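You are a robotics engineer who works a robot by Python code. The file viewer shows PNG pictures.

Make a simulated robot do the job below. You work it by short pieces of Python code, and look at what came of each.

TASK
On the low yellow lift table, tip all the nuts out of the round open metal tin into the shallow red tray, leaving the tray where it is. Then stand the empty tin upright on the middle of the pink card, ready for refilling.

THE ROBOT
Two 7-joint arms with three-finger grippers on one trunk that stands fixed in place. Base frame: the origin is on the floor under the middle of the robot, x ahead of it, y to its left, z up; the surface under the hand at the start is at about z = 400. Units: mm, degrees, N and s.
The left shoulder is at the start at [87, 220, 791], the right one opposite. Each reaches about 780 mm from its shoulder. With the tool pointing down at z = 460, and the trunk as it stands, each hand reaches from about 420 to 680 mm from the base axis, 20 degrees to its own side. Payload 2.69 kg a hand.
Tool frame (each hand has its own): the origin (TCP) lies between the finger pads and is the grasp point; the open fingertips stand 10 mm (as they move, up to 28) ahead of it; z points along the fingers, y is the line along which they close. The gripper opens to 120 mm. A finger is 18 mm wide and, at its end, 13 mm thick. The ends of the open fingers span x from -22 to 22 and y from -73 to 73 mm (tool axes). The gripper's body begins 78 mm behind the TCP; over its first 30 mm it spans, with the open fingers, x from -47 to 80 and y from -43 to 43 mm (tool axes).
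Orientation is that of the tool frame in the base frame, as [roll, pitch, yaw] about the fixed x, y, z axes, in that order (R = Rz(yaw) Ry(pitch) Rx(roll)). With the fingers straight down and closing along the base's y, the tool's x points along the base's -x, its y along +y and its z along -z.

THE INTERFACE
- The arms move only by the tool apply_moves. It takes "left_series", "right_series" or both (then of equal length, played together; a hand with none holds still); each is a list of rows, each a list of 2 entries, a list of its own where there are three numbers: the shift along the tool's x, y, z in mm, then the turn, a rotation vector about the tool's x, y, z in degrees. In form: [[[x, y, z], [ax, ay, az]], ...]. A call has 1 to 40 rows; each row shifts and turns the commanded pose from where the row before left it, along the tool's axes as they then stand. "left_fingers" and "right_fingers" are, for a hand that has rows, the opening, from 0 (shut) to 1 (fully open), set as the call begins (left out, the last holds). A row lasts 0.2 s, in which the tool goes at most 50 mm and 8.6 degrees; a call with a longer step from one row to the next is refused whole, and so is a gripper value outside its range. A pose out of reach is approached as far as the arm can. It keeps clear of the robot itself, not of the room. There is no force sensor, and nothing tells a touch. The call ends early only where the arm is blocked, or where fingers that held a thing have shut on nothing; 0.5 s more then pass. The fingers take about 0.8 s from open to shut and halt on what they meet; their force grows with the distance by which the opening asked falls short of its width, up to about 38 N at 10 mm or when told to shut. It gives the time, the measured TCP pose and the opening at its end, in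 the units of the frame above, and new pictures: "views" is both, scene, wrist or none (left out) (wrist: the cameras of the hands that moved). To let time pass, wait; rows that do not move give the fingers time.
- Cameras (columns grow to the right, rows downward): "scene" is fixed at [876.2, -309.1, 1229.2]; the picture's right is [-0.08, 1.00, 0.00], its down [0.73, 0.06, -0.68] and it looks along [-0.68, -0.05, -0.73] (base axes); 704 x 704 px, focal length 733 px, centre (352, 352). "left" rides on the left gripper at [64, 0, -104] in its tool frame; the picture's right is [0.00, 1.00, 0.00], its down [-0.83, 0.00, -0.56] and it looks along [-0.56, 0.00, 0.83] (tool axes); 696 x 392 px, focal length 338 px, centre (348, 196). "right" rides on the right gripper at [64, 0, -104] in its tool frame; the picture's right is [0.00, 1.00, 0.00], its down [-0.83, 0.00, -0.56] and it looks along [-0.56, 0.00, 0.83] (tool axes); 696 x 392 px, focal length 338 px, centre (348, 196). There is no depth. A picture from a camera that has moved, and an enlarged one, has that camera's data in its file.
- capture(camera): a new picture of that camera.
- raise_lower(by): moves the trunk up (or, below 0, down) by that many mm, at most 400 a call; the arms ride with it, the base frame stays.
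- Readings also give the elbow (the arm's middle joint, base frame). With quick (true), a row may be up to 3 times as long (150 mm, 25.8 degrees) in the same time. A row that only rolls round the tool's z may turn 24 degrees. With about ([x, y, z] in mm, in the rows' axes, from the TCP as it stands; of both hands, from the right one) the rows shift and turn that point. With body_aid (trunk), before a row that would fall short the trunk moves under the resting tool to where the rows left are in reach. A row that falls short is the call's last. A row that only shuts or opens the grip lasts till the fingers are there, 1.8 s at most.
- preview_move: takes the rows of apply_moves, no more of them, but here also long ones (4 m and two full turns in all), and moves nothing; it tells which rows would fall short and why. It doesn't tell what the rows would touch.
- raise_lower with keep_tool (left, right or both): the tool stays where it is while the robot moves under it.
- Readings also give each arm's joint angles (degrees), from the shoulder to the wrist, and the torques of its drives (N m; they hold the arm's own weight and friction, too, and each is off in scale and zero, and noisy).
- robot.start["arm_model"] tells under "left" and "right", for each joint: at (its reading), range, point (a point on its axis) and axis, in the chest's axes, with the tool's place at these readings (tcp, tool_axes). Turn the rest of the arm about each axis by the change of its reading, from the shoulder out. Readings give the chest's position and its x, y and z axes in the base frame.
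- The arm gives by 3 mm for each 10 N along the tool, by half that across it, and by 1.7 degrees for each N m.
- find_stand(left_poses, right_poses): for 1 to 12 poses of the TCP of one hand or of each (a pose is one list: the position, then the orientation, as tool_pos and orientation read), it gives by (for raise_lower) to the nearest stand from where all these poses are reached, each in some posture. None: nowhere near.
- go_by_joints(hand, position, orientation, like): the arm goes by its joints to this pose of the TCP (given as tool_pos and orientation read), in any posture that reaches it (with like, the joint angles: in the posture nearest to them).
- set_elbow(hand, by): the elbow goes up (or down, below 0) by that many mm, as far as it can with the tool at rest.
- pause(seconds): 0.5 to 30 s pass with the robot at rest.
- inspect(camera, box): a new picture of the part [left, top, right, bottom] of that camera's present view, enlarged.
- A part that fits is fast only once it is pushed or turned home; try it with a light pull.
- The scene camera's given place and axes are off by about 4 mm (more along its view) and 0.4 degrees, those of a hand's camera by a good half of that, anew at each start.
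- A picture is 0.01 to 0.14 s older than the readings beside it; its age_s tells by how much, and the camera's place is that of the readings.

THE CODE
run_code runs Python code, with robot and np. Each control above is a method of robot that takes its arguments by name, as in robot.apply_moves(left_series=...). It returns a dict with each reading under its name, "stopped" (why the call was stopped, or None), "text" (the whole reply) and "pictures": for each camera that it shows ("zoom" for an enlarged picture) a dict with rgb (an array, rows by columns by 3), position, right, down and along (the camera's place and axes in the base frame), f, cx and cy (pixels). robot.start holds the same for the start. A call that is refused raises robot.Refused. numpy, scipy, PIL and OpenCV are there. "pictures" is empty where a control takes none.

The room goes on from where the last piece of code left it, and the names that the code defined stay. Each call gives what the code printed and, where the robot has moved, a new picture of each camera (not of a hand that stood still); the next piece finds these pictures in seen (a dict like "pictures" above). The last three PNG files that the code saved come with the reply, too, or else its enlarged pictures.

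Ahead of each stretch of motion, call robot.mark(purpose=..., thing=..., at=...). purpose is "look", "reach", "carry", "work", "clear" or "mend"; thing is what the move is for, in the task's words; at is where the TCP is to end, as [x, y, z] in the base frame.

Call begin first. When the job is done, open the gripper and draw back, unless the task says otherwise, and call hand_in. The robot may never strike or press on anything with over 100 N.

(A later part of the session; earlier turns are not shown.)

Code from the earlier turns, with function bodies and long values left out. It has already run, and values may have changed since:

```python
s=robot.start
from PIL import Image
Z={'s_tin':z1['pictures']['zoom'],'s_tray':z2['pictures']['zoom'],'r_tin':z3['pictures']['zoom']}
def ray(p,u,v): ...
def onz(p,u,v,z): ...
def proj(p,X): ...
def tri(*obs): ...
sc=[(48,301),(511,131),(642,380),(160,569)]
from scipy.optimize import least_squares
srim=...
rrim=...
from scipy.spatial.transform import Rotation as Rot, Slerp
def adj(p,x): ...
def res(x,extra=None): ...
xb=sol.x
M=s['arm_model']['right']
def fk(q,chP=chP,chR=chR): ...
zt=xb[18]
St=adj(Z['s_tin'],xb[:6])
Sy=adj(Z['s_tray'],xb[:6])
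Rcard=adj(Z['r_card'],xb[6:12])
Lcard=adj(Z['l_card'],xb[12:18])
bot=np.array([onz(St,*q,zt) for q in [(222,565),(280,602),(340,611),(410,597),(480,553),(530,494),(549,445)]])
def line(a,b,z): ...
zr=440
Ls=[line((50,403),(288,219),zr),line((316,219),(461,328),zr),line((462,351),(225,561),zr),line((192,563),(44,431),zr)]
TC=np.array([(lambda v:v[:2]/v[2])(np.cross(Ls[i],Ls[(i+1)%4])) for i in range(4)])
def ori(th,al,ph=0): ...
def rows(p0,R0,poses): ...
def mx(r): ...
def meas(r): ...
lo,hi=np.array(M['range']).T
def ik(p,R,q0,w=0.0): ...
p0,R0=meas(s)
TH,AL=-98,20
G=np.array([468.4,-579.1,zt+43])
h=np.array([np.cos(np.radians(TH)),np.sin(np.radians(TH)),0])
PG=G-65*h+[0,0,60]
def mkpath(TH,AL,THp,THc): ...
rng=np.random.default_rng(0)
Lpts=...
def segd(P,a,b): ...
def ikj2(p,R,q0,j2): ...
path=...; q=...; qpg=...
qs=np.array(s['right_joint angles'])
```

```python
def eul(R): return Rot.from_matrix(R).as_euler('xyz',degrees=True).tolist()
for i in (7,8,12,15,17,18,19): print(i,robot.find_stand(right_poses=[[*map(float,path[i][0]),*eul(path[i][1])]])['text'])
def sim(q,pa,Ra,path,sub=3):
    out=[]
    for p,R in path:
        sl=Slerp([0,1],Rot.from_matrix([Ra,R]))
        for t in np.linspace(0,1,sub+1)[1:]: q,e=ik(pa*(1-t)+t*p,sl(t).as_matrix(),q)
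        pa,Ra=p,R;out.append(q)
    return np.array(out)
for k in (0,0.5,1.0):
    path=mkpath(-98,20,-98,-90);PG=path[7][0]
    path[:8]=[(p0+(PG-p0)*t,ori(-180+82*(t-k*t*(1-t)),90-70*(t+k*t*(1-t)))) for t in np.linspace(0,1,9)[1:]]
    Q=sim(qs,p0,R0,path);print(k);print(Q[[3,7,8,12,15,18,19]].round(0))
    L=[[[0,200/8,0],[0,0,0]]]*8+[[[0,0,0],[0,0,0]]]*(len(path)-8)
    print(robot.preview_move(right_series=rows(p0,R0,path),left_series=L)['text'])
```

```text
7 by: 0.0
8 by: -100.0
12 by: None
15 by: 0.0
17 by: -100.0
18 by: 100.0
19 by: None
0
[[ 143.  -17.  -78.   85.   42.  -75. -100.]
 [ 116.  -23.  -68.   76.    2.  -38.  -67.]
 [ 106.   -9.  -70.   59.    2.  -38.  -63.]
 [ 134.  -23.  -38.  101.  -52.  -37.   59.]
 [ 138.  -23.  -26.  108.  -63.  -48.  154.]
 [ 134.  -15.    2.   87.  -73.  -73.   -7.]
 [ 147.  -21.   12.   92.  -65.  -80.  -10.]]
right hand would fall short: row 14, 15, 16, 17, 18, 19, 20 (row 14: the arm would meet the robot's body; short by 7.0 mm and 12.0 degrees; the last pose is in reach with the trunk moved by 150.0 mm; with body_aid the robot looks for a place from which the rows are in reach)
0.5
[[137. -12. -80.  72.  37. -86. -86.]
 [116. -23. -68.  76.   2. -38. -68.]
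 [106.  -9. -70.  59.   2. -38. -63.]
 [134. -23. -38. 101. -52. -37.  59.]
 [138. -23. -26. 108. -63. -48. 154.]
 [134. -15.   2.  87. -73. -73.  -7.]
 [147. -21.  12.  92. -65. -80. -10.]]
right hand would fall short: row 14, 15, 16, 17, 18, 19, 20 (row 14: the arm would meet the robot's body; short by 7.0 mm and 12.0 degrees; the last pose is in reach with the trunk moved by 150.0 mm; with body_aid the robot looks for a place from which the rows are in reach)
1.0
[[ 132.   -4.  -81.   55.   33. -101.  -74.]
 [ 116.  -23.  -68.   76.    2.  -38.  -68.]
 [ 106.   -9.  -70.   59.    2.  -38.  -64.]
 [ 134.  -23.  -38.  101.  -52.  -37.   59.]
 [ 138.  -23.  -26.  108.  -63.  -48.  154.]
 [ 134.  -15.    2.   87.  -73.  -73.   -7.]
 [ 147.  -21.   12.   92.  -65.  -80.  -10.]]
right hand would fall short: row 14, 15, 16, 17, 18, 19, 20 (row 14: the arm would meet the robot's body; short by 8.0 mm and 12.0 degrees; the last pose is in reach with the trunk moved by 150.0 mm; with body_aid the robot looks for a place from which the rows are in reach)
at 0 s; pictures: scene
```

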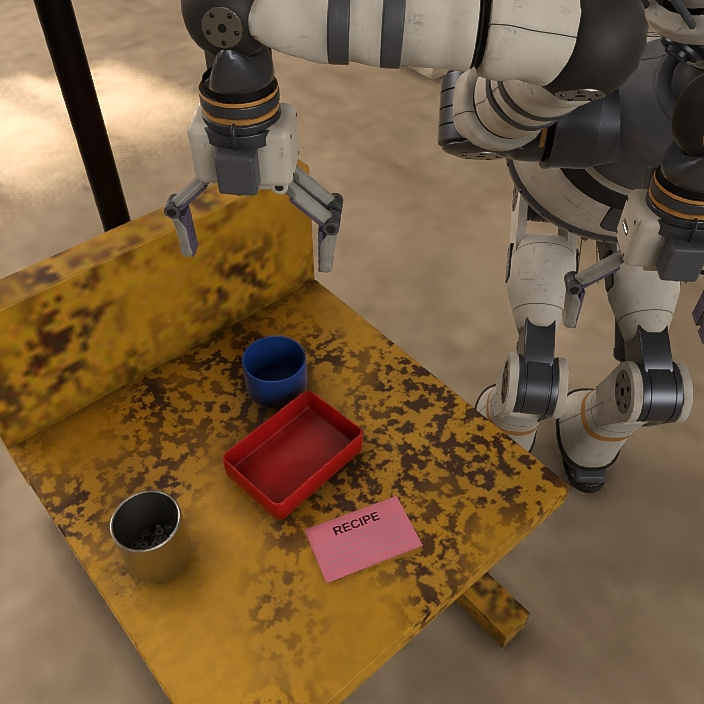

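```python
TH,AL=-97,20
h=np.array([np.cos(np.radians(TH)),np.sin(np.radians(TH)),0])
PG=G-70*h+[0,0,75];RG=ori(TH,AL)
qpg=ikj2(PG,RG,np.array([135,10,-15,77,-80,-55,-25.]),12);print(qpg)
hand=np.array([[x,y,z] for x in(-22,22) for y,z in[(-73,10),(73,10),(-95,-35),(95,-35)]]+[[x,y,z] for x in(-47,85) for y in(-45,45) for z in(-78,-140)])
for t in np.linspace(0,1,13):
    a,B,pts=fk(qs+(qpg-qs)*t);H=a+hand@B.T
    print(a.round(0),'lowest',H[:,2].min().round(0),'panel',((H[:,:2]-[-50,-440])@[.713,.70]).min().round(0),'left',round(min(segd(Lpts,pts[3],pts[5]),segd(Lpts,pts[1],pts[3]))))
```

```text
[143.09  12.    -1.6   79.78 -86.84 -70.82 -24.82]
[ 340. -444.  783.] lowest 773.0 panel 183.0 left 78
[ 314. -442.  750.] lowest 731.0 panel 179.0 left 79
[ 289. -445.  728.] lowest 704.0 panel 168.0 left 83
[ 270. -453.  715.] lowest 688.0 panel 153.0 left 90
[ 260. -466.  705.] lowest 677.0 panel 142.0 left 100
[ 260. -483.  695.] lowest 667.0 panel 138.0 left 111
[ 271. -501.  682.] lowest 653.0 panel 142.0 left 121
[ 290. -519.  664.] lowest 632.0 panel 156.0 left 129
[ 318. -532.  641.] lowest 603.0 panel 181.0 left 134
[ 352. -539.  612.] lowest 574.0 panel 195.0 left 136
[ 391. -538.  580.] lowest 546.0 panel 210.0 left 137
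[ 433. -528.  548.] lowest 519.0 panel 235.0 left 135
[ 477. -510.  519.] lowest 495.0 panel 268.0 left 135
at 0 s; pictures: none, as the robot has not moved
```

```python
robot.mark(purpose='reach',thing='round open metal tin',at=G.round(1).tolist())
r=robot.go_by_joints(hand='right',position=PG.tolist(),orientation=eul(RG),like=qpg.tolist())
print(r['text'])
```

```text
time_s: 3.0
left_tool_pos: [336.3, -67.6, 713.3]
left_orientation: [-180.0, 0.0, -180.0]
left_finger_gap: 120.1
left_joint angles: [153.9, 1.9, 95.4, 99.1, 114.8, 91.9, -81.2]
left_joint torques: [12.72, 1.91, 6.1, -1.6, 0.01, -0.05, 0.13]
left_elbow: [350.5, 202.2, 911.9]
right_tool_pos: [476.9, -508.8, 517.2]
right_orientation: [-179.8, -70.0, -97.0]
right_finger_gap: 120.2
right_joint angles: [143.1, 11.4, -2.2, 79.6, -86.1, -70.3, -25.0]
right_joint torques: [12.62, -2.01, -1.69, -3.3, -0.66, -1.6, 0.08]
right_elbow: [370.6, -279.0, 830.5]
trunk travel left (down, up): [-160.0, 278.0]
chest position: [72.8, 0.2, 803.7]
chest axes: [[0.7696, 0.0, -0.6386], [0.0, 1.0, 0.0], [0.6386, 0.0, 0.7696]]
at 3 s; pictures: scene, right
```

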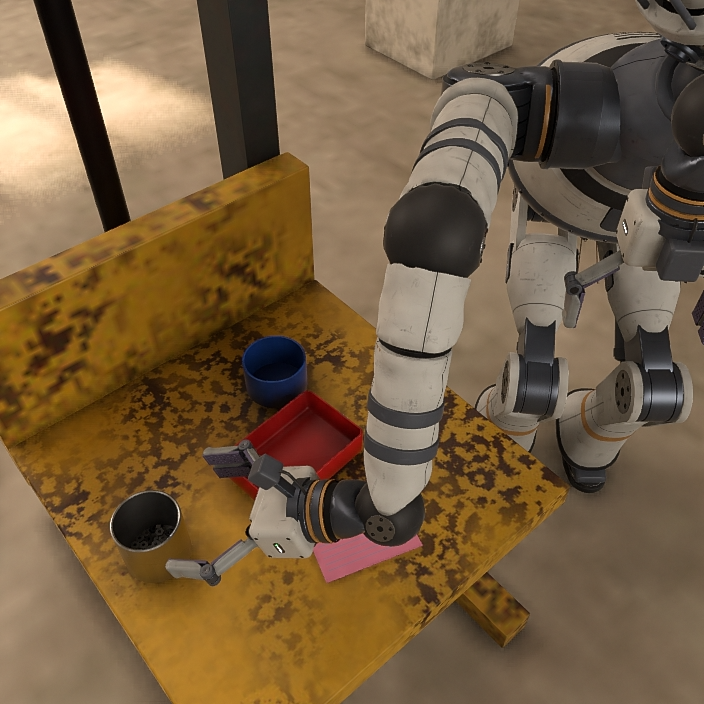

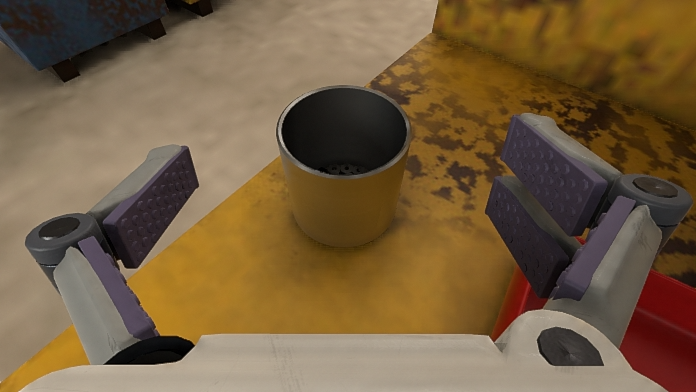

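```python
Z['r_tin2']=robot.inspect(camera='right',box=[185,75,505,255])['pictures']['zoom']
Z['s_hand']=robot.inspect(camera='scene',box=[150,380,430,660])['pictures']['zoom']
import cv2
im=Z['r_tin2']['rgb'].copy();cam=adj(Z['r_tin2'],xb[6:12])
a=np.linspace(0,2*np.pi,40)
for z in (xb[21],xb[18]):
    for u,v in proj(cam,np.c_[xb[19]+40*np.cos(a),xb[20]+40*np.sin(a),z+0*a]): cv2.circle(im,(int(round(u)),int(round(v))),1,(0,255,0),-1)
Image.fromarray(im).resize((1392,784),Image.LANCZOS).save('a.png');Image.fromarray(Z['s_hand']['rgb']).save('b.png')
```

```text
at 3 s; pictures: a.png, b.png
```

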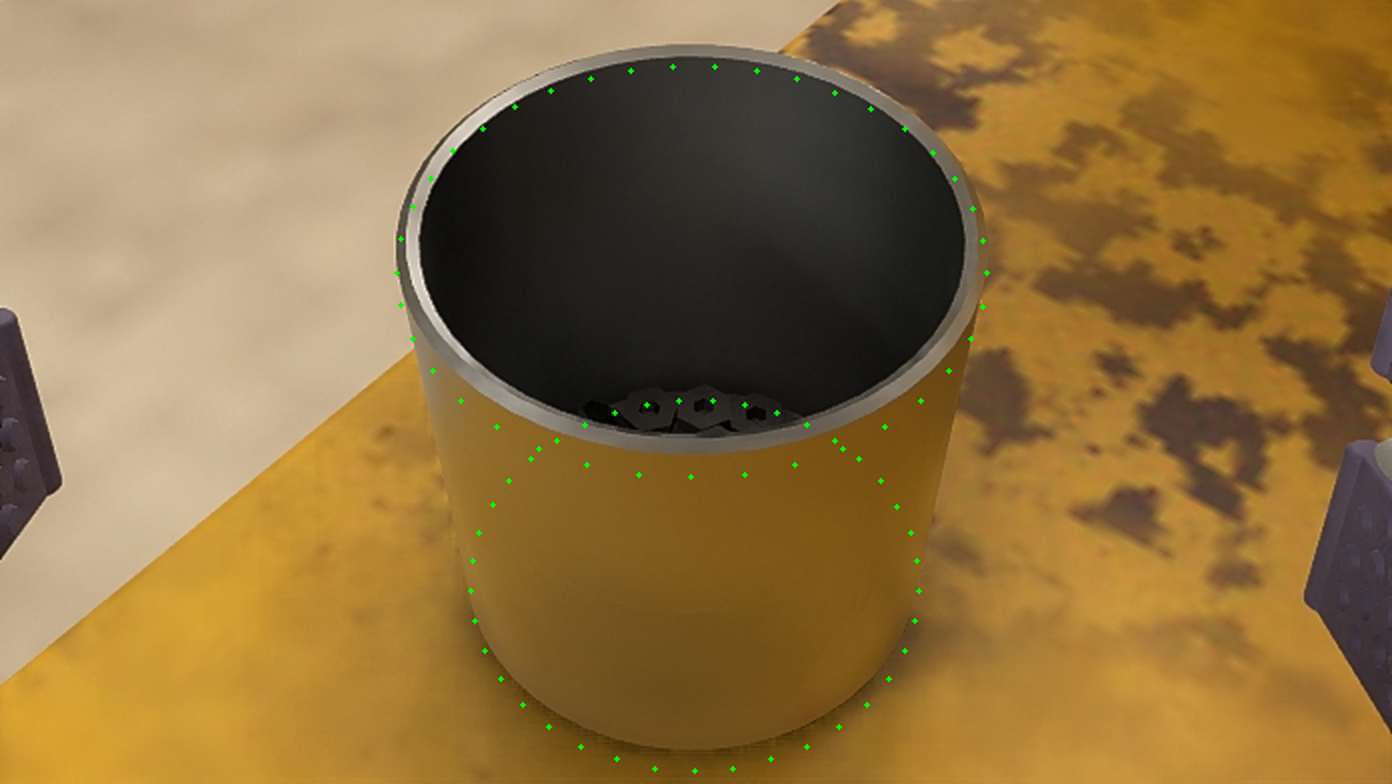

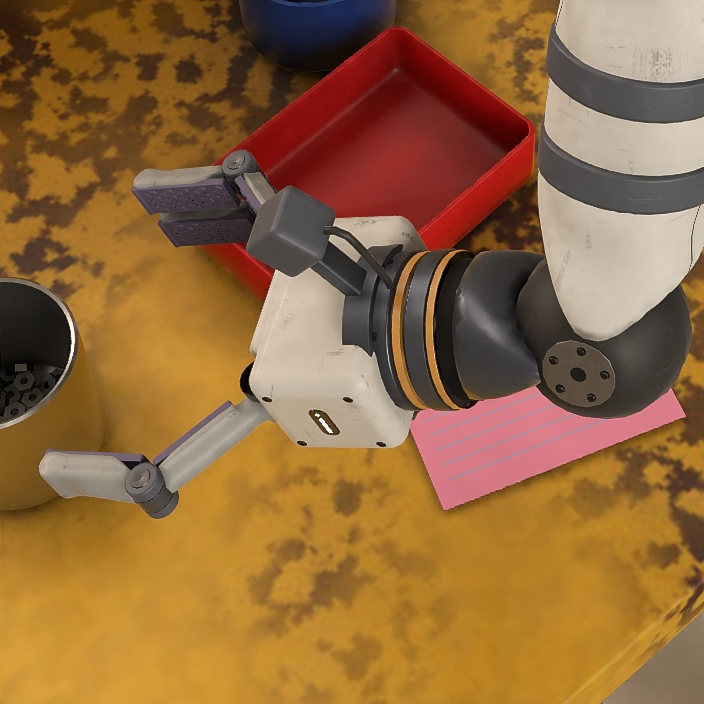

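```python
rim2=[(u/2,v/2) for u,v in [(396,245),(420,165),(470,110),(540,71),(690,43),(840,72),(915,115),(965,175),(987,250),(960,335),(900,395),(800,441),(690,454),(580,438),(480,392),(420,330)]]
bot2=[(u/2,v/2) for u,v in [(480,632),(530,695),(600,735),(690,750),(780,736),(860,690),(905,635)]]
bot1=[(222,565),(280,602),(340,611),(549,445)]
rims=[('s_tin',srim),('r_tin',rrim),('r_tin2',rim2)]
def res2(x):
    cam={'s':x[0:6],'r':x[6:12]};r=list(res(x))
    for k,pts in(('s_tin',bot1),('r_tin2',bot2)):
        P=np.array([onz(adj(Z[k],cam[k[0]]),*q,x[18]) for q in pts])[:,:2]
        r+=list((np.linalg.norm(P-x[19:21],axis=1)-x[22])/1.0)
    return np.array(r)
sol=least_squares(res2,xb);xb=sol.x;print(xb,sol.cost);print(np.sqrt(np.diag(np.linalg.inv(sol.jac.T@sol.jac)))[18:])
zt=xb[18]
cc=np.array([onz(adj(Z['s_card'],xb[:6]),*q,zt) for q in sc]);print(cc.mean(0),np.linalg.norm(cc-np.roll(cc,1,0),axis=1))
Sy=adj(Z['s_tray'],xb[:6]);Rcard=adj(Z['r_card'],xb[6:12]);Lcard=adj(Z['l_card'],xb[12:18])
print(tri((Sy,208,567),(Rcard,220,264),(Lcard,76,229)),tri((Sy,40,420),(Rcard,42,117)))
zr=zt+37
Ls=[line((50,403),(288,219),zr),line((316,219),(461,328),zr),line((462,351),(225,561),zr),line((192,563),(44,431),zr)]
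TC=np.array([(lambda v:v[:2]/v[2])(np.cross(Ls[i],Ls[(i+1)%4])) for i in range(4)]);print(TC,TC.mean(0),np.linalg.norm(TC-np.roll(TC,1,0),axis=1))
# gripper shape in tool frame
pm,Rm=meas(r);Sh=adj(Z['s_hand'],xb[:6]);Wr=adj(seen['right'],xb[6:12])
for n,a,b in [('knuckle+y',(237,160),(655,187)),('knuckle-y',(143,477),(59,228)),('tip+y',(134,186),(516,118))]:
    X,e=tri((Sh,*a),(Wr,*b));print(n,Rm.T@(X-pm),e)
def onplane(p,u,v,n,x0):
    o,d=ray(p,u,v);return o+d*((x0-o)@n)/(d@n)
for q in [(249,378),(297,447),(398,447),(410,420),(358,392)]: print('body',Rm.T@(onplane(Sh,*q,Rm[:,1],pm-43*Rm[:,1])-pm))
for q in [(291,276),(322,258),(334,212)]: print('cam',Rm.T@(onplane(Sh,*q,Rm[:,1],pm-13*Rm[:,1])-pm))
```

```text
[  -1.13    2.39    3.64   -0.23   -0.21   -0.39    0.38    1.59   -5.18   -0.02    0.24    0.16   -1.64    0.79    3.17   -0.1     0.11   -0.    404.4
  468.88 -578.72  480.65   39.86] 14.097752532031
[1.98 1.09 1.38 1.52 0.21]
[ 428.68 -331.93  404.4 ] [ 75.9  126.44  75.75 126.15]
(array([ 413.95, -438.58,  440.77]), [0.795762695591297, 0.892550426740051, 0.2861691718310837]) (array([ 349.3 , -518.87,  440.23]), [0.105483404637569, 0.10548340463763904])
[[ 225.77 -423.37]
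 [ 292.63 -339.39]
 [ 418.36 -437.36]
 [ 349.68 -523.02]] [ 321.61 -430.78] [159.01 107.34 159.4  109.79]
knuckle+y [ 22.58  76.43 -40.6 ] [0.34126745394144875, 0.3412674539415087]
knuckle-y [ 11.88 -71.49 -43.32] [0.39224127493541877, 0.3922412749353696]
tip+y [21.46 64.57  9.67] [0.9746274969959506, 0.9746274969960448]
body [ 37.7 -43.  -94.9]
body [-14.64 -43.   -91.75]
body [ -13.51  -43.   -137.71]
body [   7.23  -43.   -151.42]
body [  27.59  -43.   -137.75]
cam [  61.63  -13.   -115.  ]
cam [  72.81  -13.   -133.53]
cam [ 101.05  -13.   -151.18]
at 3 s; pictures: none, as the robot has not moved
```

```python
G=np.array([468.9,-578.7,444.5]);zt=403.5;HT=76.5;RT=40;zr=441
uT=RG.T@np.array([0,0,1.]);dT=zt+HT-G[2]
Tc=TC.mean(0);eL=(TC[0]+TC[1]-TC[2]-TC[3]);eL/=np.linalg.norm(eL)
hand=np.array([[x,sg*y,z] for x in(-23,23) for sg in(1,-1) for y,z in[(54,22),(70,-20),(70,-38)]]+[[x,y,z] for x in(-47,37) for y in(-45,45) for z in(-78,-150)]+[[x,y,z] for x,z in[(80,-93),(102,-125),(101,-152)] for y in(-16,16)]+[[45*np.cos(a),45*np.sin(a),-220] for a in np.arange(8)*np.pi/4])
def lipoff(R):
    u=R@uT;w=np.array([0,0,-1.])+u[2]*u;n=np.linalg.norm(w)
    w=w/n if n>1e-3 else R[:,1]
    return dT*u+RT*w,(dT-HT)*u+RT*w,np.degrees(np.arccos(np.clip(u[2],-1,1))),np.degrees(np.arctan2(u[1],u[0]))
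def pourpose(ph):
    R=ori(np.interp(ph,[0,90,160],[-97,-103,-95]),np.interp(ph,[0,90,160],[20,15,12]),ph)
    l,b,tau,az=lipoff(R)
    Lxy=Tc-np.interp(tau,[70,100,140],[30,24,18])*eL
    z=max(zr+10-(hand@R.T)[:,2].min(),zr+10-l[2],zr+12-b[2])
    return np.r_[Lxy-l[:2],z],R
for ph in range(60,165,10):
    p,R=pourpose(ph);l,b,tau,az=lipoff(R);print(ph,p.round(0),'lip',(p+l).round(0),'tilt',round(tau),'az',round(az),hand[(hand@R.T)[:,2].argmin()])
Cc=np.array([428.4,-331.7,G[2]+0.5])
for THc in (-95,-80):
    hc=np.array([np.cos(np.radians(THc)),np.sin(np.radians(THc)),0])
    path=[(G,RG),(G+[0,0,60],RG)]+[pourpose(ph) for ph in (60,90,120,140,158)]+[(np.array([385,-420,535.]),ori(-95,16,80)),(Cc+[0,0,60],ori(THc,20)),(Cc,ori(THc,20)),(Cc-70*hc+[0,0,70],ori(THc,20))]
    for dy in (0,160):
        L=[[[0,0,0],[0,0,0]]]*7+[[[0,dy*.7,0],[0,0,0]],[[0,dy*.3,0],[0,0,0]]]+[[[0,0,0],[0,0,0]]]*2
        print(THc,dy,robot.preview_move(right_series=rows(pm,Rm,path),left_series=L)['text'])
```

```text
60 [ 392. -471.  514.] lip [ 345. -449.  500.] tilt 57 az 156 [-23.  70. -20.]
70 [ 389. -471.  516.] lip [ 345. -449.  494.] tilt 66 az 153 [-23.  70. -20.]
80 [ 383. -471.  516.] lip [ 344. -449.  486.] tilt 76 az 151 [-23.  70. -20.]
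90 [ 376. -468.  513.] lip [ 343. -448.  477.] tilt 85 az 148 [-23.  70. -20.]
100 [ 368. -464.  517.] lip [ 341. -446.  474.] tilt 94 az 146 [ 23.  70. -20.]
110 [ 361. -460.  518.] lip [ 340. -445.  470.] tilt 103 az 144 [ 23.  70. -20.]
120 [ 353. -456.  516.] lip [ 339. -445.  466.] tilt 112 az 142 [ 23.  70. -20.]
130 [ 346. -451.  513.] lip [ 338. -444.  460.] tilt 121 az 138 [ 23.  70. -20.]
140 [ 339. -445.  509.] lip [ 337. -443.  456.] tilt 129 az 133 [ 102.   16. -125.]
150 [ 334. -439.  518.] lip [ 336. -442.  465.] tilt 136 az 127 [ 102.   16. -125.]
160 [ 331. -433.  524.] lip [ 336. -442.  472.] tilt 142 az 117 [ 102.   16. -125.]
-95 0 every row is in reach
-95 160 every row is in reach
-80 0 every row is in reach
-80 160 every row is in reach
at 3 s; pictures: scene
```

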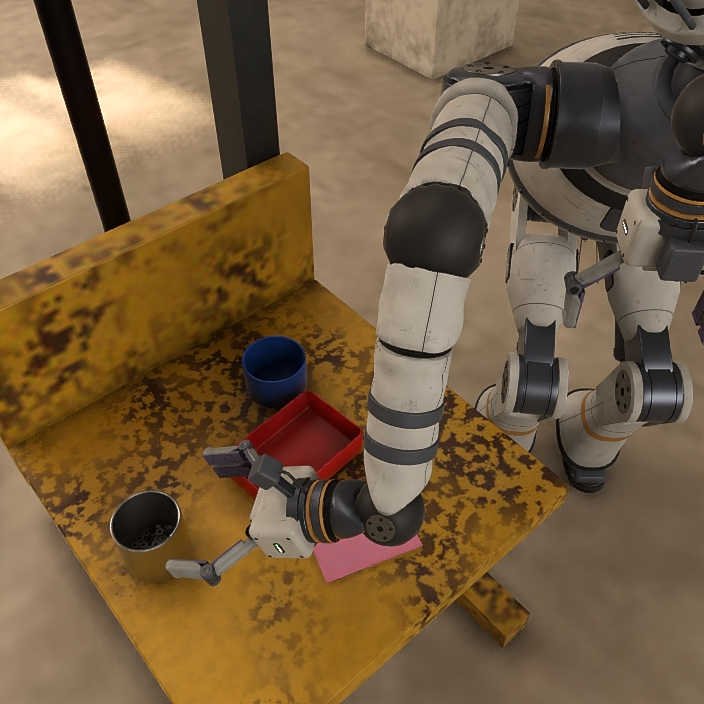

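```python
ss=lambda t:t*t*(3-2*t)
def brief(r):
    print(r['stopped'],r['time_s'],r['right_tool_pos'],r['right_orientation'],'gap',r['right_finger_gap'],r['right_joint angles'],r['right_joint torques'],r['right_elbow'])
ctrl=G-35*h+[0,0,15]
path=[((1-t)**2*pm+2*t*(1-t)*ctrl+t*t*G,RG) for t in ss(np.linspace(0,1,7)[1:])]
robot.mark(purpose='reach',thing='round open metal tin',at=G.tolist())
r=robot.apply_moves(right_series=rows(pm,Rm,path));brief(r)
pm,Rm=meas(r)
if r['stopped'] is None and np.linalg.norm(pm-G)<5:
    r=robot.apply_moves(right_series=[[[0,0,0],[0,0,0]]],right_fingers=0.5);brief(r)
```

```text
None 4.7 [468.0, -579.8, 447.0] [179.8, -70.1, -97.0] gap 120.2 [126.8, 17.5, -4.8, 60.8, -87.1, -62.7, -28.4] [12.35, -0.27, -1.83, -3.07, -0.87, -1.41, 0.18] [362.4, -311.6, 747.7]
None 5.7 [467.9, -580.0, 447.1] [179.9, -70.1, -97.0] gap 77.6 [126.8, 17.5, -4.9, 60.9, -87.2, -62.7, -28.3] [11.77, -0.93, -1.66, -3.57, -0.75, -1.16, 0.15] [362.4, -311.6, 747.7]
at 6 s; pictures: scene, right
```

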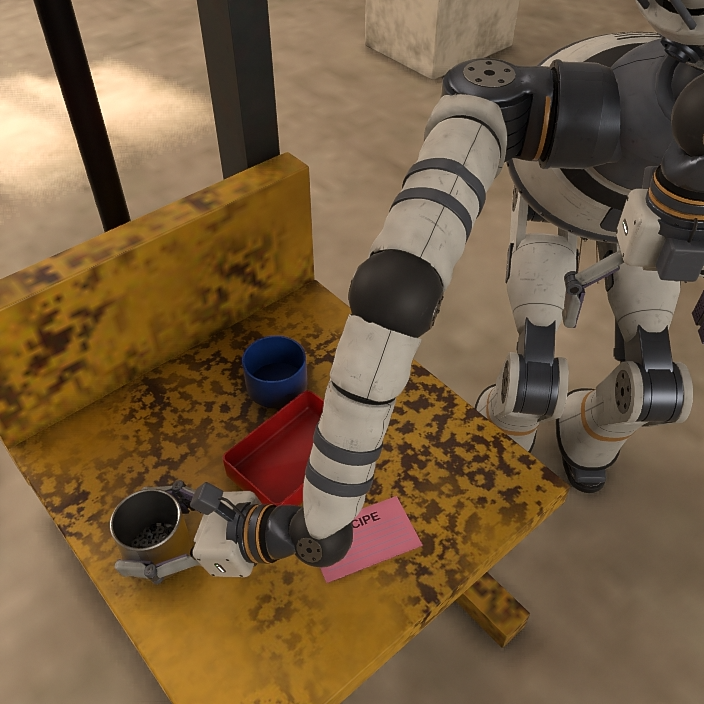

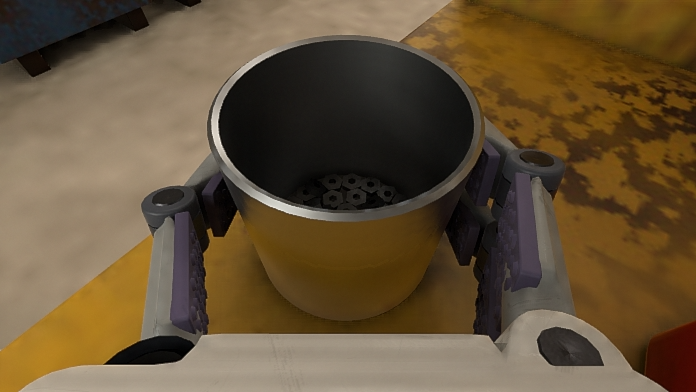

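```python
pg,Rg=meas(r);W0=seen['right']
Z['s_grip']=robot.inspect(camera='scene',box=[90,470,220,600])['pictures']['zoom']
Image.fromarray(Z['s_grip']['rgb']).save('a.png')
Wr=adj(W0,xb[6:12])
pts=[(207,125),(222,85),(270,50),(345,35),(420,50),(468,85),(485,128),(465,178),(410,211),(345,221),(280,209),(228,175)]
for z in(478,480,482):
    P=np.array([onz(Wr,*q,z) for q in pts])[:,:2]
    f=least_squares(lambda x:np.linalg.norm(P-x[:2],axis=1)-x[2],[*P.mean(0),40]);print(z,f.x,np.abs(f.fun).max())
Sg=adj(Z['s_grip'],xb[:6])
```

```text
478 [ 467.67 -582.15   40.86] 0.3102324809649346
480 [ 467.99 -579.67   39.62] 0.300848488099021
482 [ 468.3  -577.2    38.38] 0.29146449523154416
at 6 s; pictures: a.png
```

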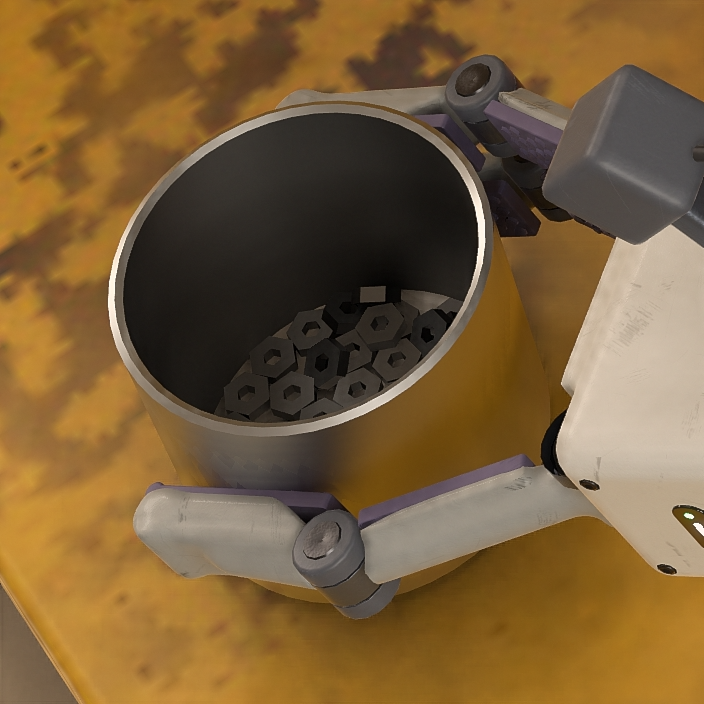

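```python
dT=33.0
pc,Rc_=np.array([468.9,-579.5,446.0]),RG
def go(path,fingers=None,**k):
    global pc,Rc_,r
    rr=rows(pc,Rc_,path);print('rows',mx(rr))
    kw=dict(right_series=rr,**k)
    if fingers is not None: kw['right_fingers']=fingers
    r=robot.apply_moves(**kw);brief(r)
    pc,Rc_=path[-1]
    a,B=meas(r);print('err',a-pc,np.degrees(Rot.from_matrix(B@Rc_.T).as_rotvec()))
    return r
P70,R70=pourpose(70)
N=15;path=[]
c1=pc+[0,0,75];c2=np.array([440,-540,522.])
for t in np.linspace(0,1,N+1)[1:]:
    u=ss(t);p=(1-u)**3*pc+3*u*(1-u)**2*c1+3*u*u*(1-u)*c2+u**3*P70
    w=np.clip((t-.2)/.8,0,1);ph=70*(0.8*ss(w)+0.2*w)
    R=ori(np.interp(ph,[0,90,160],[-97,-103,-95]),np.interp(ph,[0,90,160],[20,15,12]),ph)
    path.append((p,R));print(p.round(0),round(ph),'low hand',(p[2]+(hand@R.T)[:,2].min()).round(0),'low tin',(p+lipoff(R)[1])[2].round(0))
robot.mark(purpose='carry',thing='round open metal tin with the nuts',at=P70.round(1).tolist())
go(path);
```

```text
[ 469. -579.  449.] 0 low hand 420.0 low tin 405.0
[ 469. -579.  456.] 0 low hand 427.0 low tin 413.0
[ 468. -578.  467.] 0 low hand 438.0 low tin 424.0
[ 466. -576.  479.] 2 low hand 448.0 low tin 434.0
[ 463. -572.  491.] 6 low hand 456.0 low tin 443.0
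[ 458. -565.  501.] 12 low hand 461.0 low tin 450.0
[ 452. -556.  508.] 19 low hand 464.0 low tin 455.0
[ 443. -545.  514.] 27 low hand 464.0 low tin 457.0
[ 434. -532.  517.] 35 low hand 463.0 low tin 459.0
[ 423. -518.  518.] 43 low hand 460.0 low tin 459.0
[ 412. -504.  518.] 51 low hand 458.0 low tin 459.0
[ 402. -491.  518.] 58 low hand 455.0 low tin 460.0
[ 394. -480.  517.] 64 low hand 453.0 low tin 461.0
[ 389. -473.  516.] 68 low hand 451.0 low tin 461.0
[ 386. -470.  516.] 70 low hand 451.0 low tin 462.0
rows (np.float64(17.72486031057547), np.float64(8.299325773000978), 15)
None 9.2 [385.8, -471.1, 517.0] [-107.2, -19.3, 174.2] gap 77.6 [145.3, 5.6, -3.0, 99.5, -82.5, -73.2, 63.3] [11.51, -1.34, -1.85, -0.61, -0.39, -2.1, 0.21] [373.4, -247.6, 841.4]
err [-0.68 -0.78  0.8 ] [0.12 0.11 0.06]
at 9 s; pictures: scene, right
```

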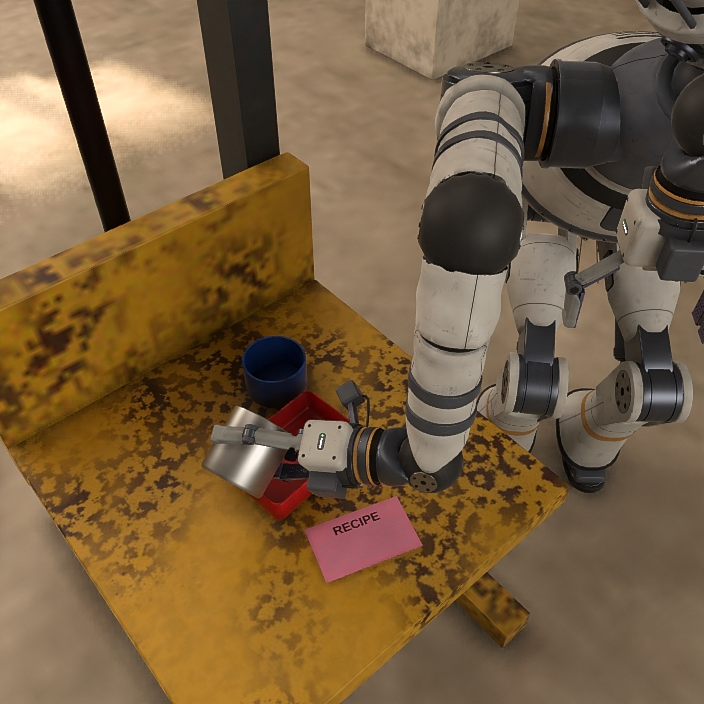

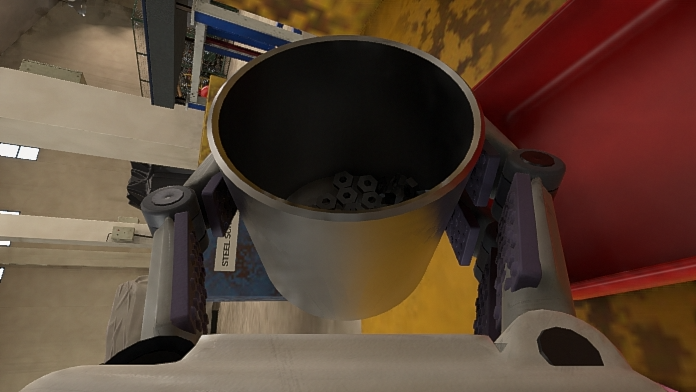

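```python
Wr=adj(seen['right'],xb[6:12]);eS=np.array([-eL[1],eL[0]])
for q in [(474,88),(559,1),(577,299),(694,277)]:
    X=onz(Wr,*q,zr)[:2]-Tc;print(q,'along',(X@eL).round(1),'across',(X@eS).round(1))
phs=np.r_[73,78,84,90,95,99,np.arange(102,138,2.5),140,143,146,148,149,149.0]
path=[pourpose(ph) for ph in phs]
for (p,R),ph in list(zip(path,phs))[::3]:
    l,b,tau,az=lipoff(R);print(ph,p.round(0),(p+l).round(0),round(tau),round(az))
print(robot.preview_move(right_series=rows(pc,Rc_,path))['text'])
```

```text
(474, 88) along -65.2 across 51.7
(559, 1) along -15.7 across 55.1
(577, 299) along -51.7 across -58.5
(694, 277) along -18.5 across -58.4
73.0 [ 385. -470.  516.] [ 345. -449.  491.] 69 152
90.0 [ 374. -467.  513.] [ 343. -448.  477.] 85 148
102.0 [ 365. -462.  517.] [ 341. -446.  474.] 96 146
109.5 [ 359. -459.  518.] [ 340. -445.  471.] 103 144
117.0 [ 354. -456.  517.] [ 339. -445.  468.] 109 143
124.5 [ 348. -452.  515.] [ 339. -444.  465.] 116 140
132.0 [ 343. -448.  512.] [ 338. -444.  461.] 122 137
140.0 [ 338. -444.  509.] [ 337. -443.  458.] 129 133
148.0 [ 333. -439.  517.] [ 336. -442.  465.] 135 128
every row is in reach
at 9 s; pictures: scene
```

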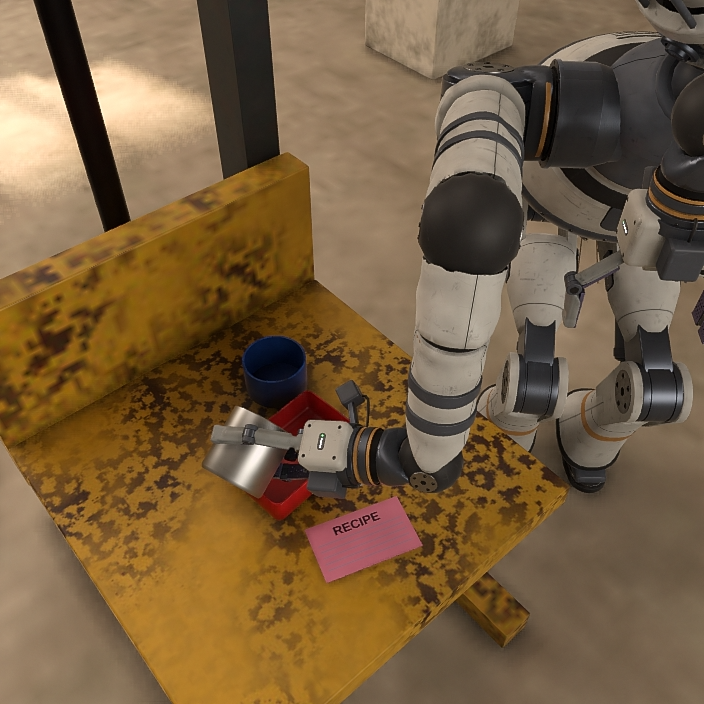

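```python
robot.mark(purpose='work',thing='tip the nuts out of the tin into the shallow red tray',at=path[-1][0].round(1).tolist())
go(path);
```

```text
rows (np.float64(4.962902324681617), np.float64(6.128100791793714), 27)
None 15.0 [335.0, -438.4, 517.2] [-113.0, 56.6, 154.2] gap 77.6 [144.4, -5.2, -4.5, 114.9, -82.9, -70.4, 158.4] [10.23, -1.06, -1.68, 2.09, 0.39, -1.93, 0.18] [374.3, -196.2, 832.8]
err [ 1.99 -0.28 -0.22] [-0.02  0.25  0.03]
at 15 s; pictures: scene, right
```

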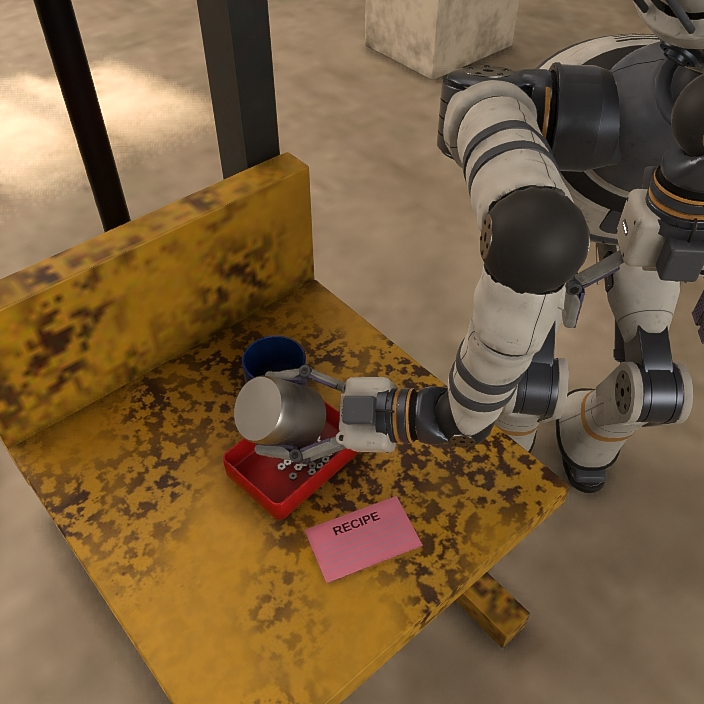

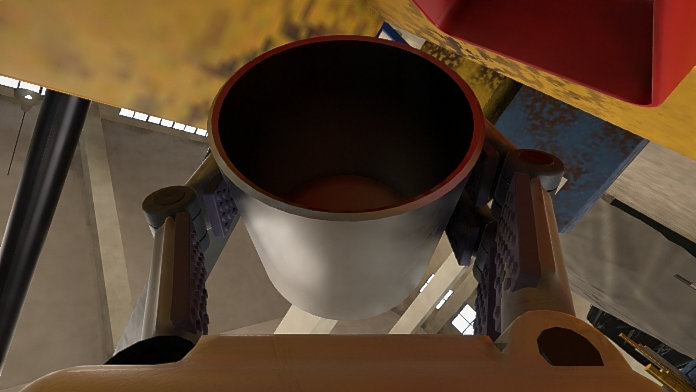

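```python
a=robot.inspect(camera='right',box=[170,25,530,228])['pictures']['zoom']['rgb']
Image.fromarray((255*(a/255.)**0.45).astype('uint8')).resize((1392,784),Image.LANCZOS).save('a.png')
b=robot.inspect(camera='scene',box=[200,330,410,540])['pictures']['zoom']['rgb'];Image.fromarray(b).save('b.png')
THc=-92
hc=np.array([np.cos(np.radians(THc)),np.sin(np.radians(THc)),0]);RC=ori(THc,20)
Cc=np.array([428.4,-331.7,446.5])
N=24;path=[]
A=Cc+[0,0,28];c1=pc+[15,0,45];c2=Cc+[-8,-12,115]
ts=np.linspace(0,1,N+1)
v=np.minimum(1,np.minimum((np.arange(21)+.5)/3,(20.5-np.arange(21))/3));ws=np.r_[np.cumsum(v)/v.sum(),1,1,1]
th0=np.interp(149,[0,90,160],[-97,-103,-95]);al0=np.interp(149,[0,90,160],[20,15,12])
for t,w in zip(ts[1:],ws):
    u=ss(t);p=(1-u)**3*pc+3*u*(1-u)**2*c1+3*u*u*(1-u)*c2+u**3*A
    R=ori(th0+(THc-th0)*w,al0+(20-al0)*w,149*(1-w));path.append((p,R))
    print(p.round(0),round(149*(1-w)),'low hand',(p[2]+(hand@R.T)[:,2].min()).round(0),'low tin',min((p+lipoff(R)[1])[2],(p+lipoff(R)[0])[2]).round(0))
print(mx(rows(pc,Rc_,path)))
print(robot.preview_move(right_series=rows(pc,Rc_,path+[(Cc,RC),(Cc-50*hc+[0,0,35],RC),(Cc-80*hc+[0,0,100],RC)]))['text'])
```

```text
[ 333. -438.  518.] 148 low hand 453.0 low tin 466.0
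[ 334. -438.  520.] 143 low hand 458.0 low tin 468.0
[ 335. -438.  523.] 137 low hand 464.0 low tin 471.0
[ 337. -437.  527.] 128 low hand 464.0 low tin 476.0
[ 340. -435.  531.] 120 low hand 466.0 low tin 481.0
[ 344. -432.  535.] 112 low hand 469.0 low tin 488.0
[ 348. -428.  539.] 103 low hand 473.0 low tin 495.0
[ 354. -422.  542.] 95 low hand 478.0 low tin 502.0
[ 361. -415.  545.] 87 low hand 482.0 low tin 499.0
[ 368. -407.  547.] 79 low hand 482.0 low tin 496.0
[ 375. -399.  547.] 70 low hand 482.0 low tin 493.0
[ 383. -389.  545.] 62 low hand 482.0 low tin 489.0
[ 391. -380.  543.] 54 low hand 482.0 low tin 484.0
[ 399. -371.  538.] 46 low hand 480.0 low tin 479.0
[ 405. -362.  533.] 37 low hand 477.0 low tin 474.0
[ 411. -355.  526.] 29 low hand 475.0 low tin 468.0
[ 416. -348.  518.] 21 low hand 472.0 low tin 463.0
[ 420. -343.  509.] 12 low hand 470.0 low tin 458.0
[ 423. -339.  501.] 6 low hand 467.0 low tin 454.0
[ 426. -336.  492.] 1 low hand 462.0 low tin 448.0
[ 427. -334.  485.] 0 low hand 456.0 low tin 442.0
[ 428. -333.  480.] 0 low hand 450.0 low tin 436.0
[ 428. -332.  476.] 0 low hand 447.0 low tin 432.0
[ 428. -332.  474.] 0 low hand 445.0 low tin 431.0
(np.float64(12.57521646517316), np.float64(8.368836019797213), 24)
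every row is in reach
at 15 s; pictures: scene, a.png, b.png
```

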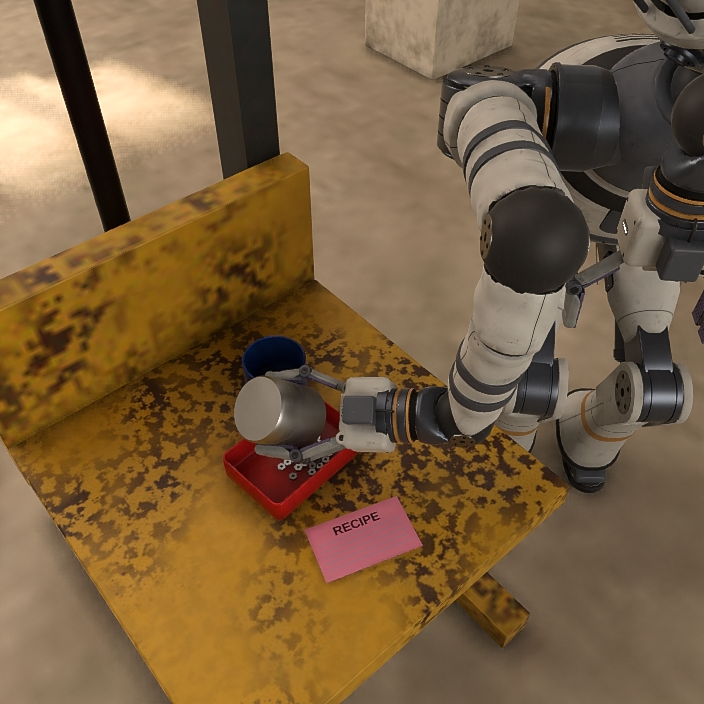

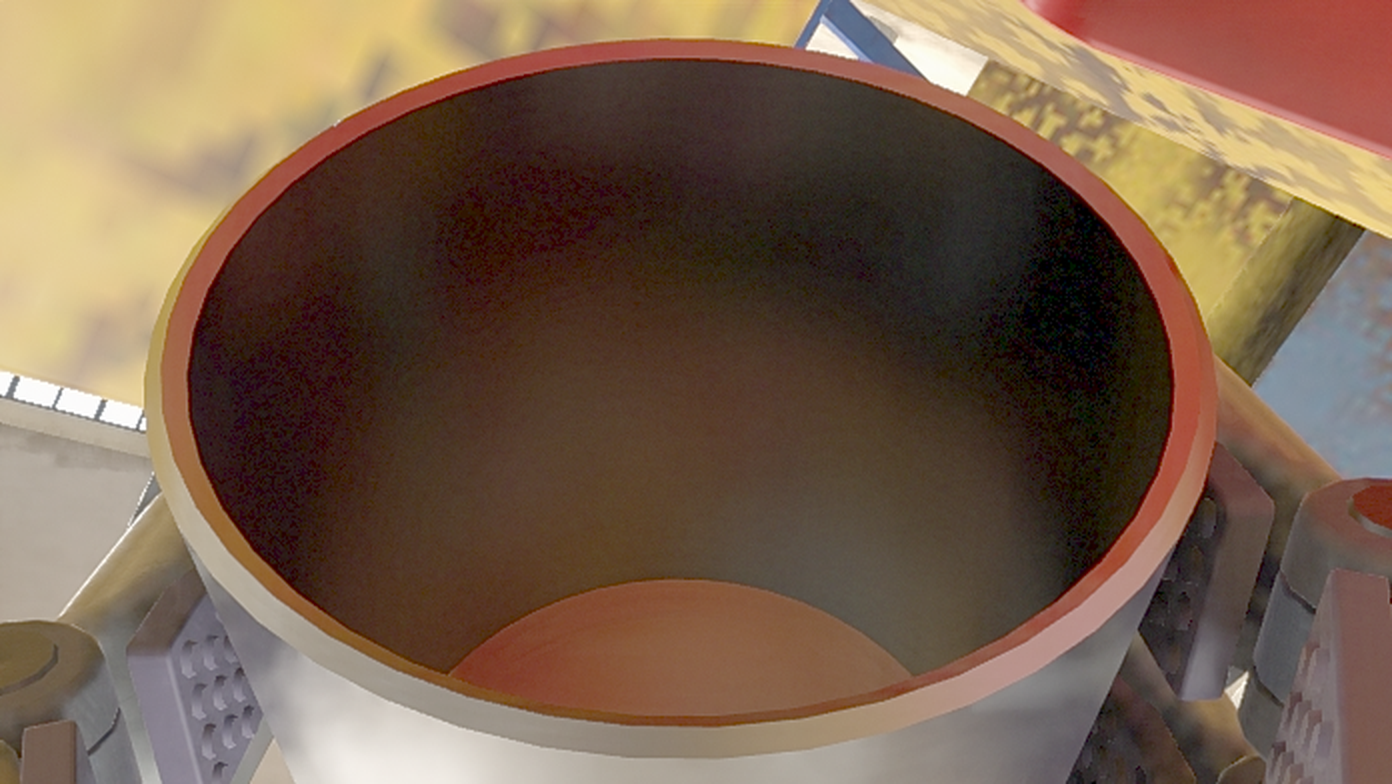

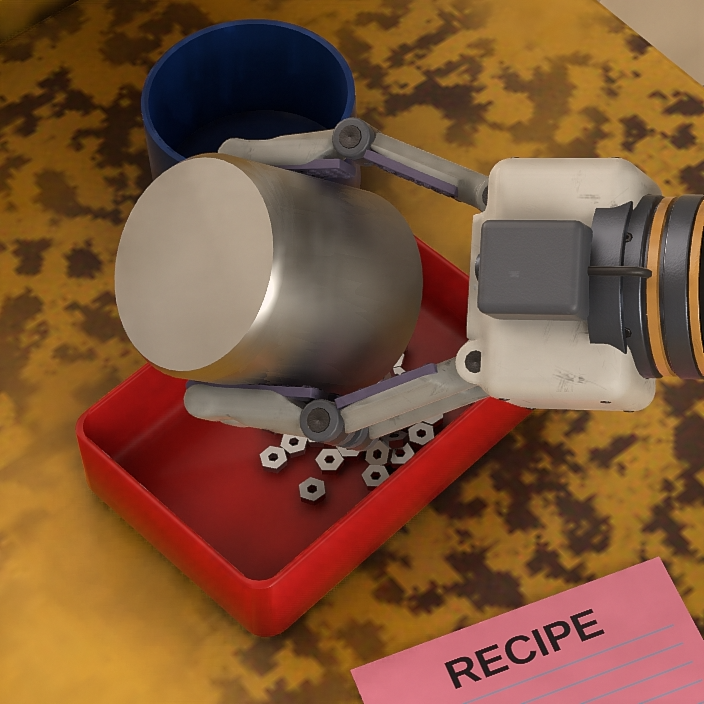

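```python
def carry(THc):
    out=[]
    for t,w in zip(ts[1:],ws):
        u=ss(t);p=(1-u)**3*pc+3*u*(1-u)**2*c1+3*u*u*(1-u)*c2+u**3*A
        out.append((p,ori(th0+(THc-th0)*w,al0+(20-al0)*w,149*(1-w))))
    hc=np.array([np.cos(np.radians(THc)),np.sin(np.radians(THc)),0]);RC=ori(THc,20)
    return out,[(Cc,RC),(Cc-50*hc+[0,0,35],RC),(Cc-80*hc+[0,0,100],RC)]
for THc in(-92,-102):
    a,b=carry(THc);full=a+b
    Q=sim(np.array(r['right_joint angles']),pc,Rc_,full,1)
    for i in (0,8,14,23,24,25,26):
        pts=fk(Q[i])[2];print(i,Q[i].round(0),pts[3].round(0),round(min(segd(Lpts,pts[3],pts[5]),segd(Lpts,pts[1],pts[3]))))
    for dy in(0,-15,-30):
        L=[[[0,dy,0],[0,0,0]]]+[[[0,0,0],[0,0,0]]]*(len(full)-1)
        print(THc,dy,robot.preview_move(right_series=rows(pc,Rc_,full),left_series=L)['text'])
```

```text
0 [144.  -5.  -5. 115. -83. -70. 158.] [ 377. -196.  834.] 59
8 [152.  -4.   1. 116. -83. -73.  91.] [ 368. -200.  875.] 57
14 [150.  -5.   9. 105. -79. -80.  34.] [ 370. -192.  865.] 57
23 [138.  -6.  12.  91. -80. -83.  -6.] [ 378. -185.  807.] 56
24 [133.  -6.  12.  86. -81. -82.  -6.] [ 378. -183.  780.] 45
25 [138. -10.  17.  87. -75. -88.  -7.] [ 374. -159.  806.] 45
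26 [149. -12.  23.  93. -71. -92.  -9.] [ 364. -151.  859.] 13
-92 0 every row is in reach
-92 -15 every row is in reach
-92 -30 every row is in reach
0 [144.  -5.  -5. 115. -83. -70. 158.] [ 377. -196.  834.] 59
8 [152.  -2.   2. 113. -80. -75.  88.] [ 369. -211.  874.] 67
14 [148.  -1.  11.  99. -74. -85.  30.] [ 373. -209.  857.] 72
23 [135.  -2.  16.  81. -75. -89. -10.] [ 380. -203.  794.] 65
24 [130.  -3.  15.  76. -75. -88. -11.] [ 379. -200.  766.] 50
25 [134.  -7.  19.  75. -71. -94. -12.] [ 377. -175.  787.] 46
26 [144.  -8.  24.  80. -67. -99. -14.] [ 372. -166.  837.] 35
-102 0 every row is in reach
-102 -15 every row is in reach
-102 -30 every row is in reach
at 15 s; pictures: scene
```

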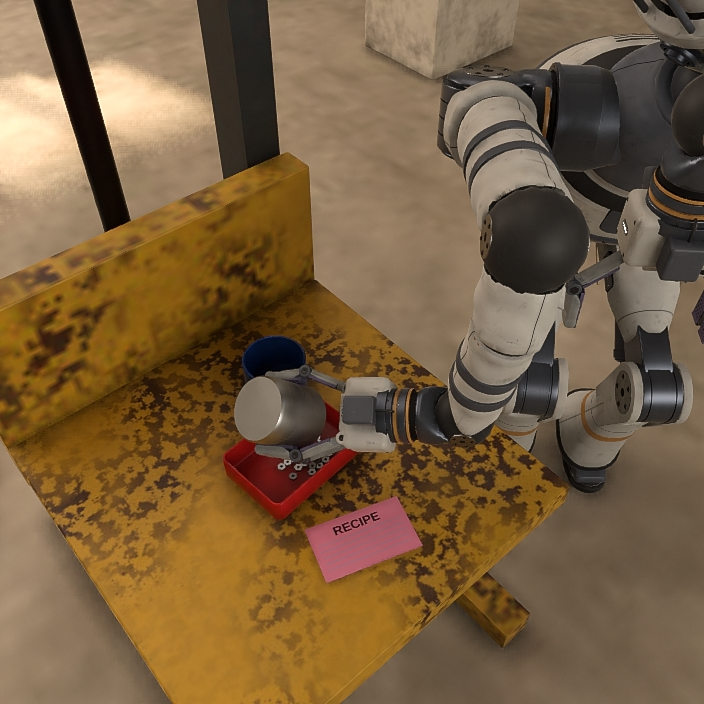

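```python
THc=-98
a,b=carry(THc);RC=ori(THc,20);hc=np.array([np.cos(np.radians(THc)),np.sin(np.radians(THc)),0])
dl=np.diff(100*ss(np.clip(np.arange(len(a+b)+1)/12,0,1)))
L=[[[0,float(d),0],[0,0,0]] for d in dl]
pv=robot.preview_move(right_series=rows(pc,Rc_,a+b),left_series=L)['text'];print(pv)
if pv.startswith('every row'):
    robot.mark(purpose='carry',thing='empty tin to the middle of the pink card',at=Cc.tolist())
    go(a,left_series=L[:len(a)]);print(r['left_tool_pos'])
```

```text
every row is in reach
rows (np.float64(12.575216465173158), np.float64(8.266596056993366), 24)
None 20.1 [429.3, -331.5, 475.0] [-179.9, -70.1, -98.3] gap 77.6 [136.6, -3.6, 14.2, 84.4, -76.0, -86.4, -9.1] [11.52, -0.5, -0.2, -0.99, -0.39, -1.83, 0.22] [380.3, -195.4, 798.6]
err [0.9 0.2 0.5] [-0.1  -0.02 -0.21]
[335.8, 32.4, 712.8]
at 20 s; pictures: scene, right, left
```

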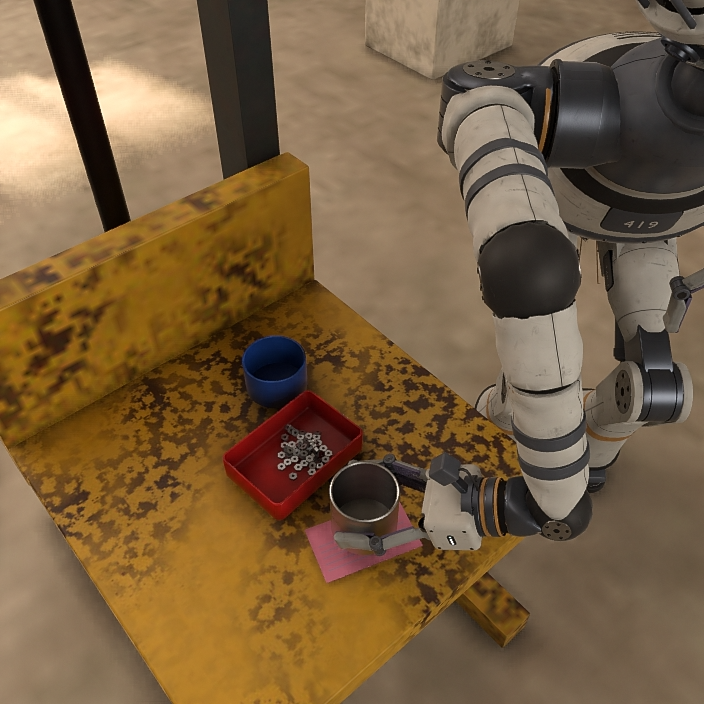

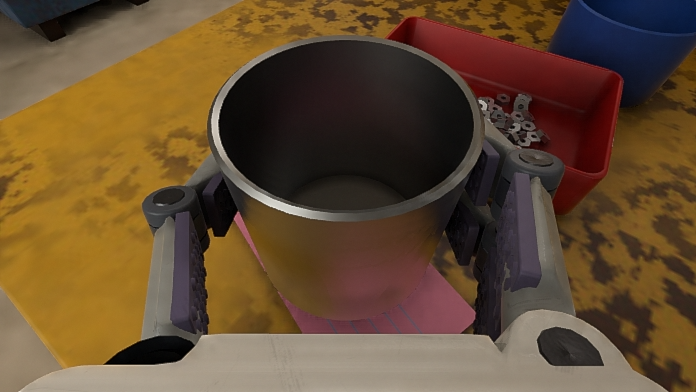

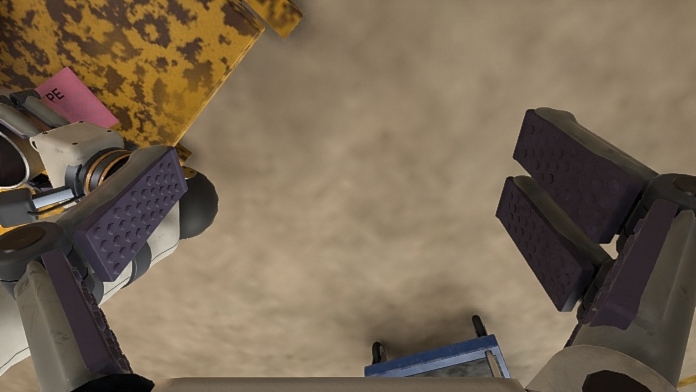

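```python
Z['s_over']=robot.inspect(camera='scene',box=[290,445,440,595])['pictures']['zoom']
pm,Rm=meas(r)
cam=adj(Z['s_over'],xb[:6]);im=Z['s_over']['rgb'].copy();an=np.linspace(0,2*np.pi,40)
for u,v in proj(cam,np.c_[pm[0]+40*np.cos(an),pm[1]+40*np.sin(an),pm[2]+33+0*an]): cv2.circle(im,(int(round(u)),int(round(v))),1,(0,255,0),-1)
for u,v in proj(cam,cc): cv2.circle(im,(int(round(u)),int(round(v))),2,(0,255,255),-1)
Image.fromarray(im).save('a.png')
Wr=adj(seen['right'],xb[6:12]);print(onz(Wr,476,314,404),cc,proj(Wr,cc))
```

```text
[ 368.81 -293.75  404.  ] [[ 424.1  -405.51  404.4 ]
 [ 365.94 -293.24  404.4 ]
 [ 433.26 -258.51  404.4 ]
 [ 491.42 -370.45  404.4 ]] [[337.13 159.98]
 [482.14 313.93]
 [360.21 420.59]
 [232.63 215.03]]
at 20 s; pictures: a.png
```

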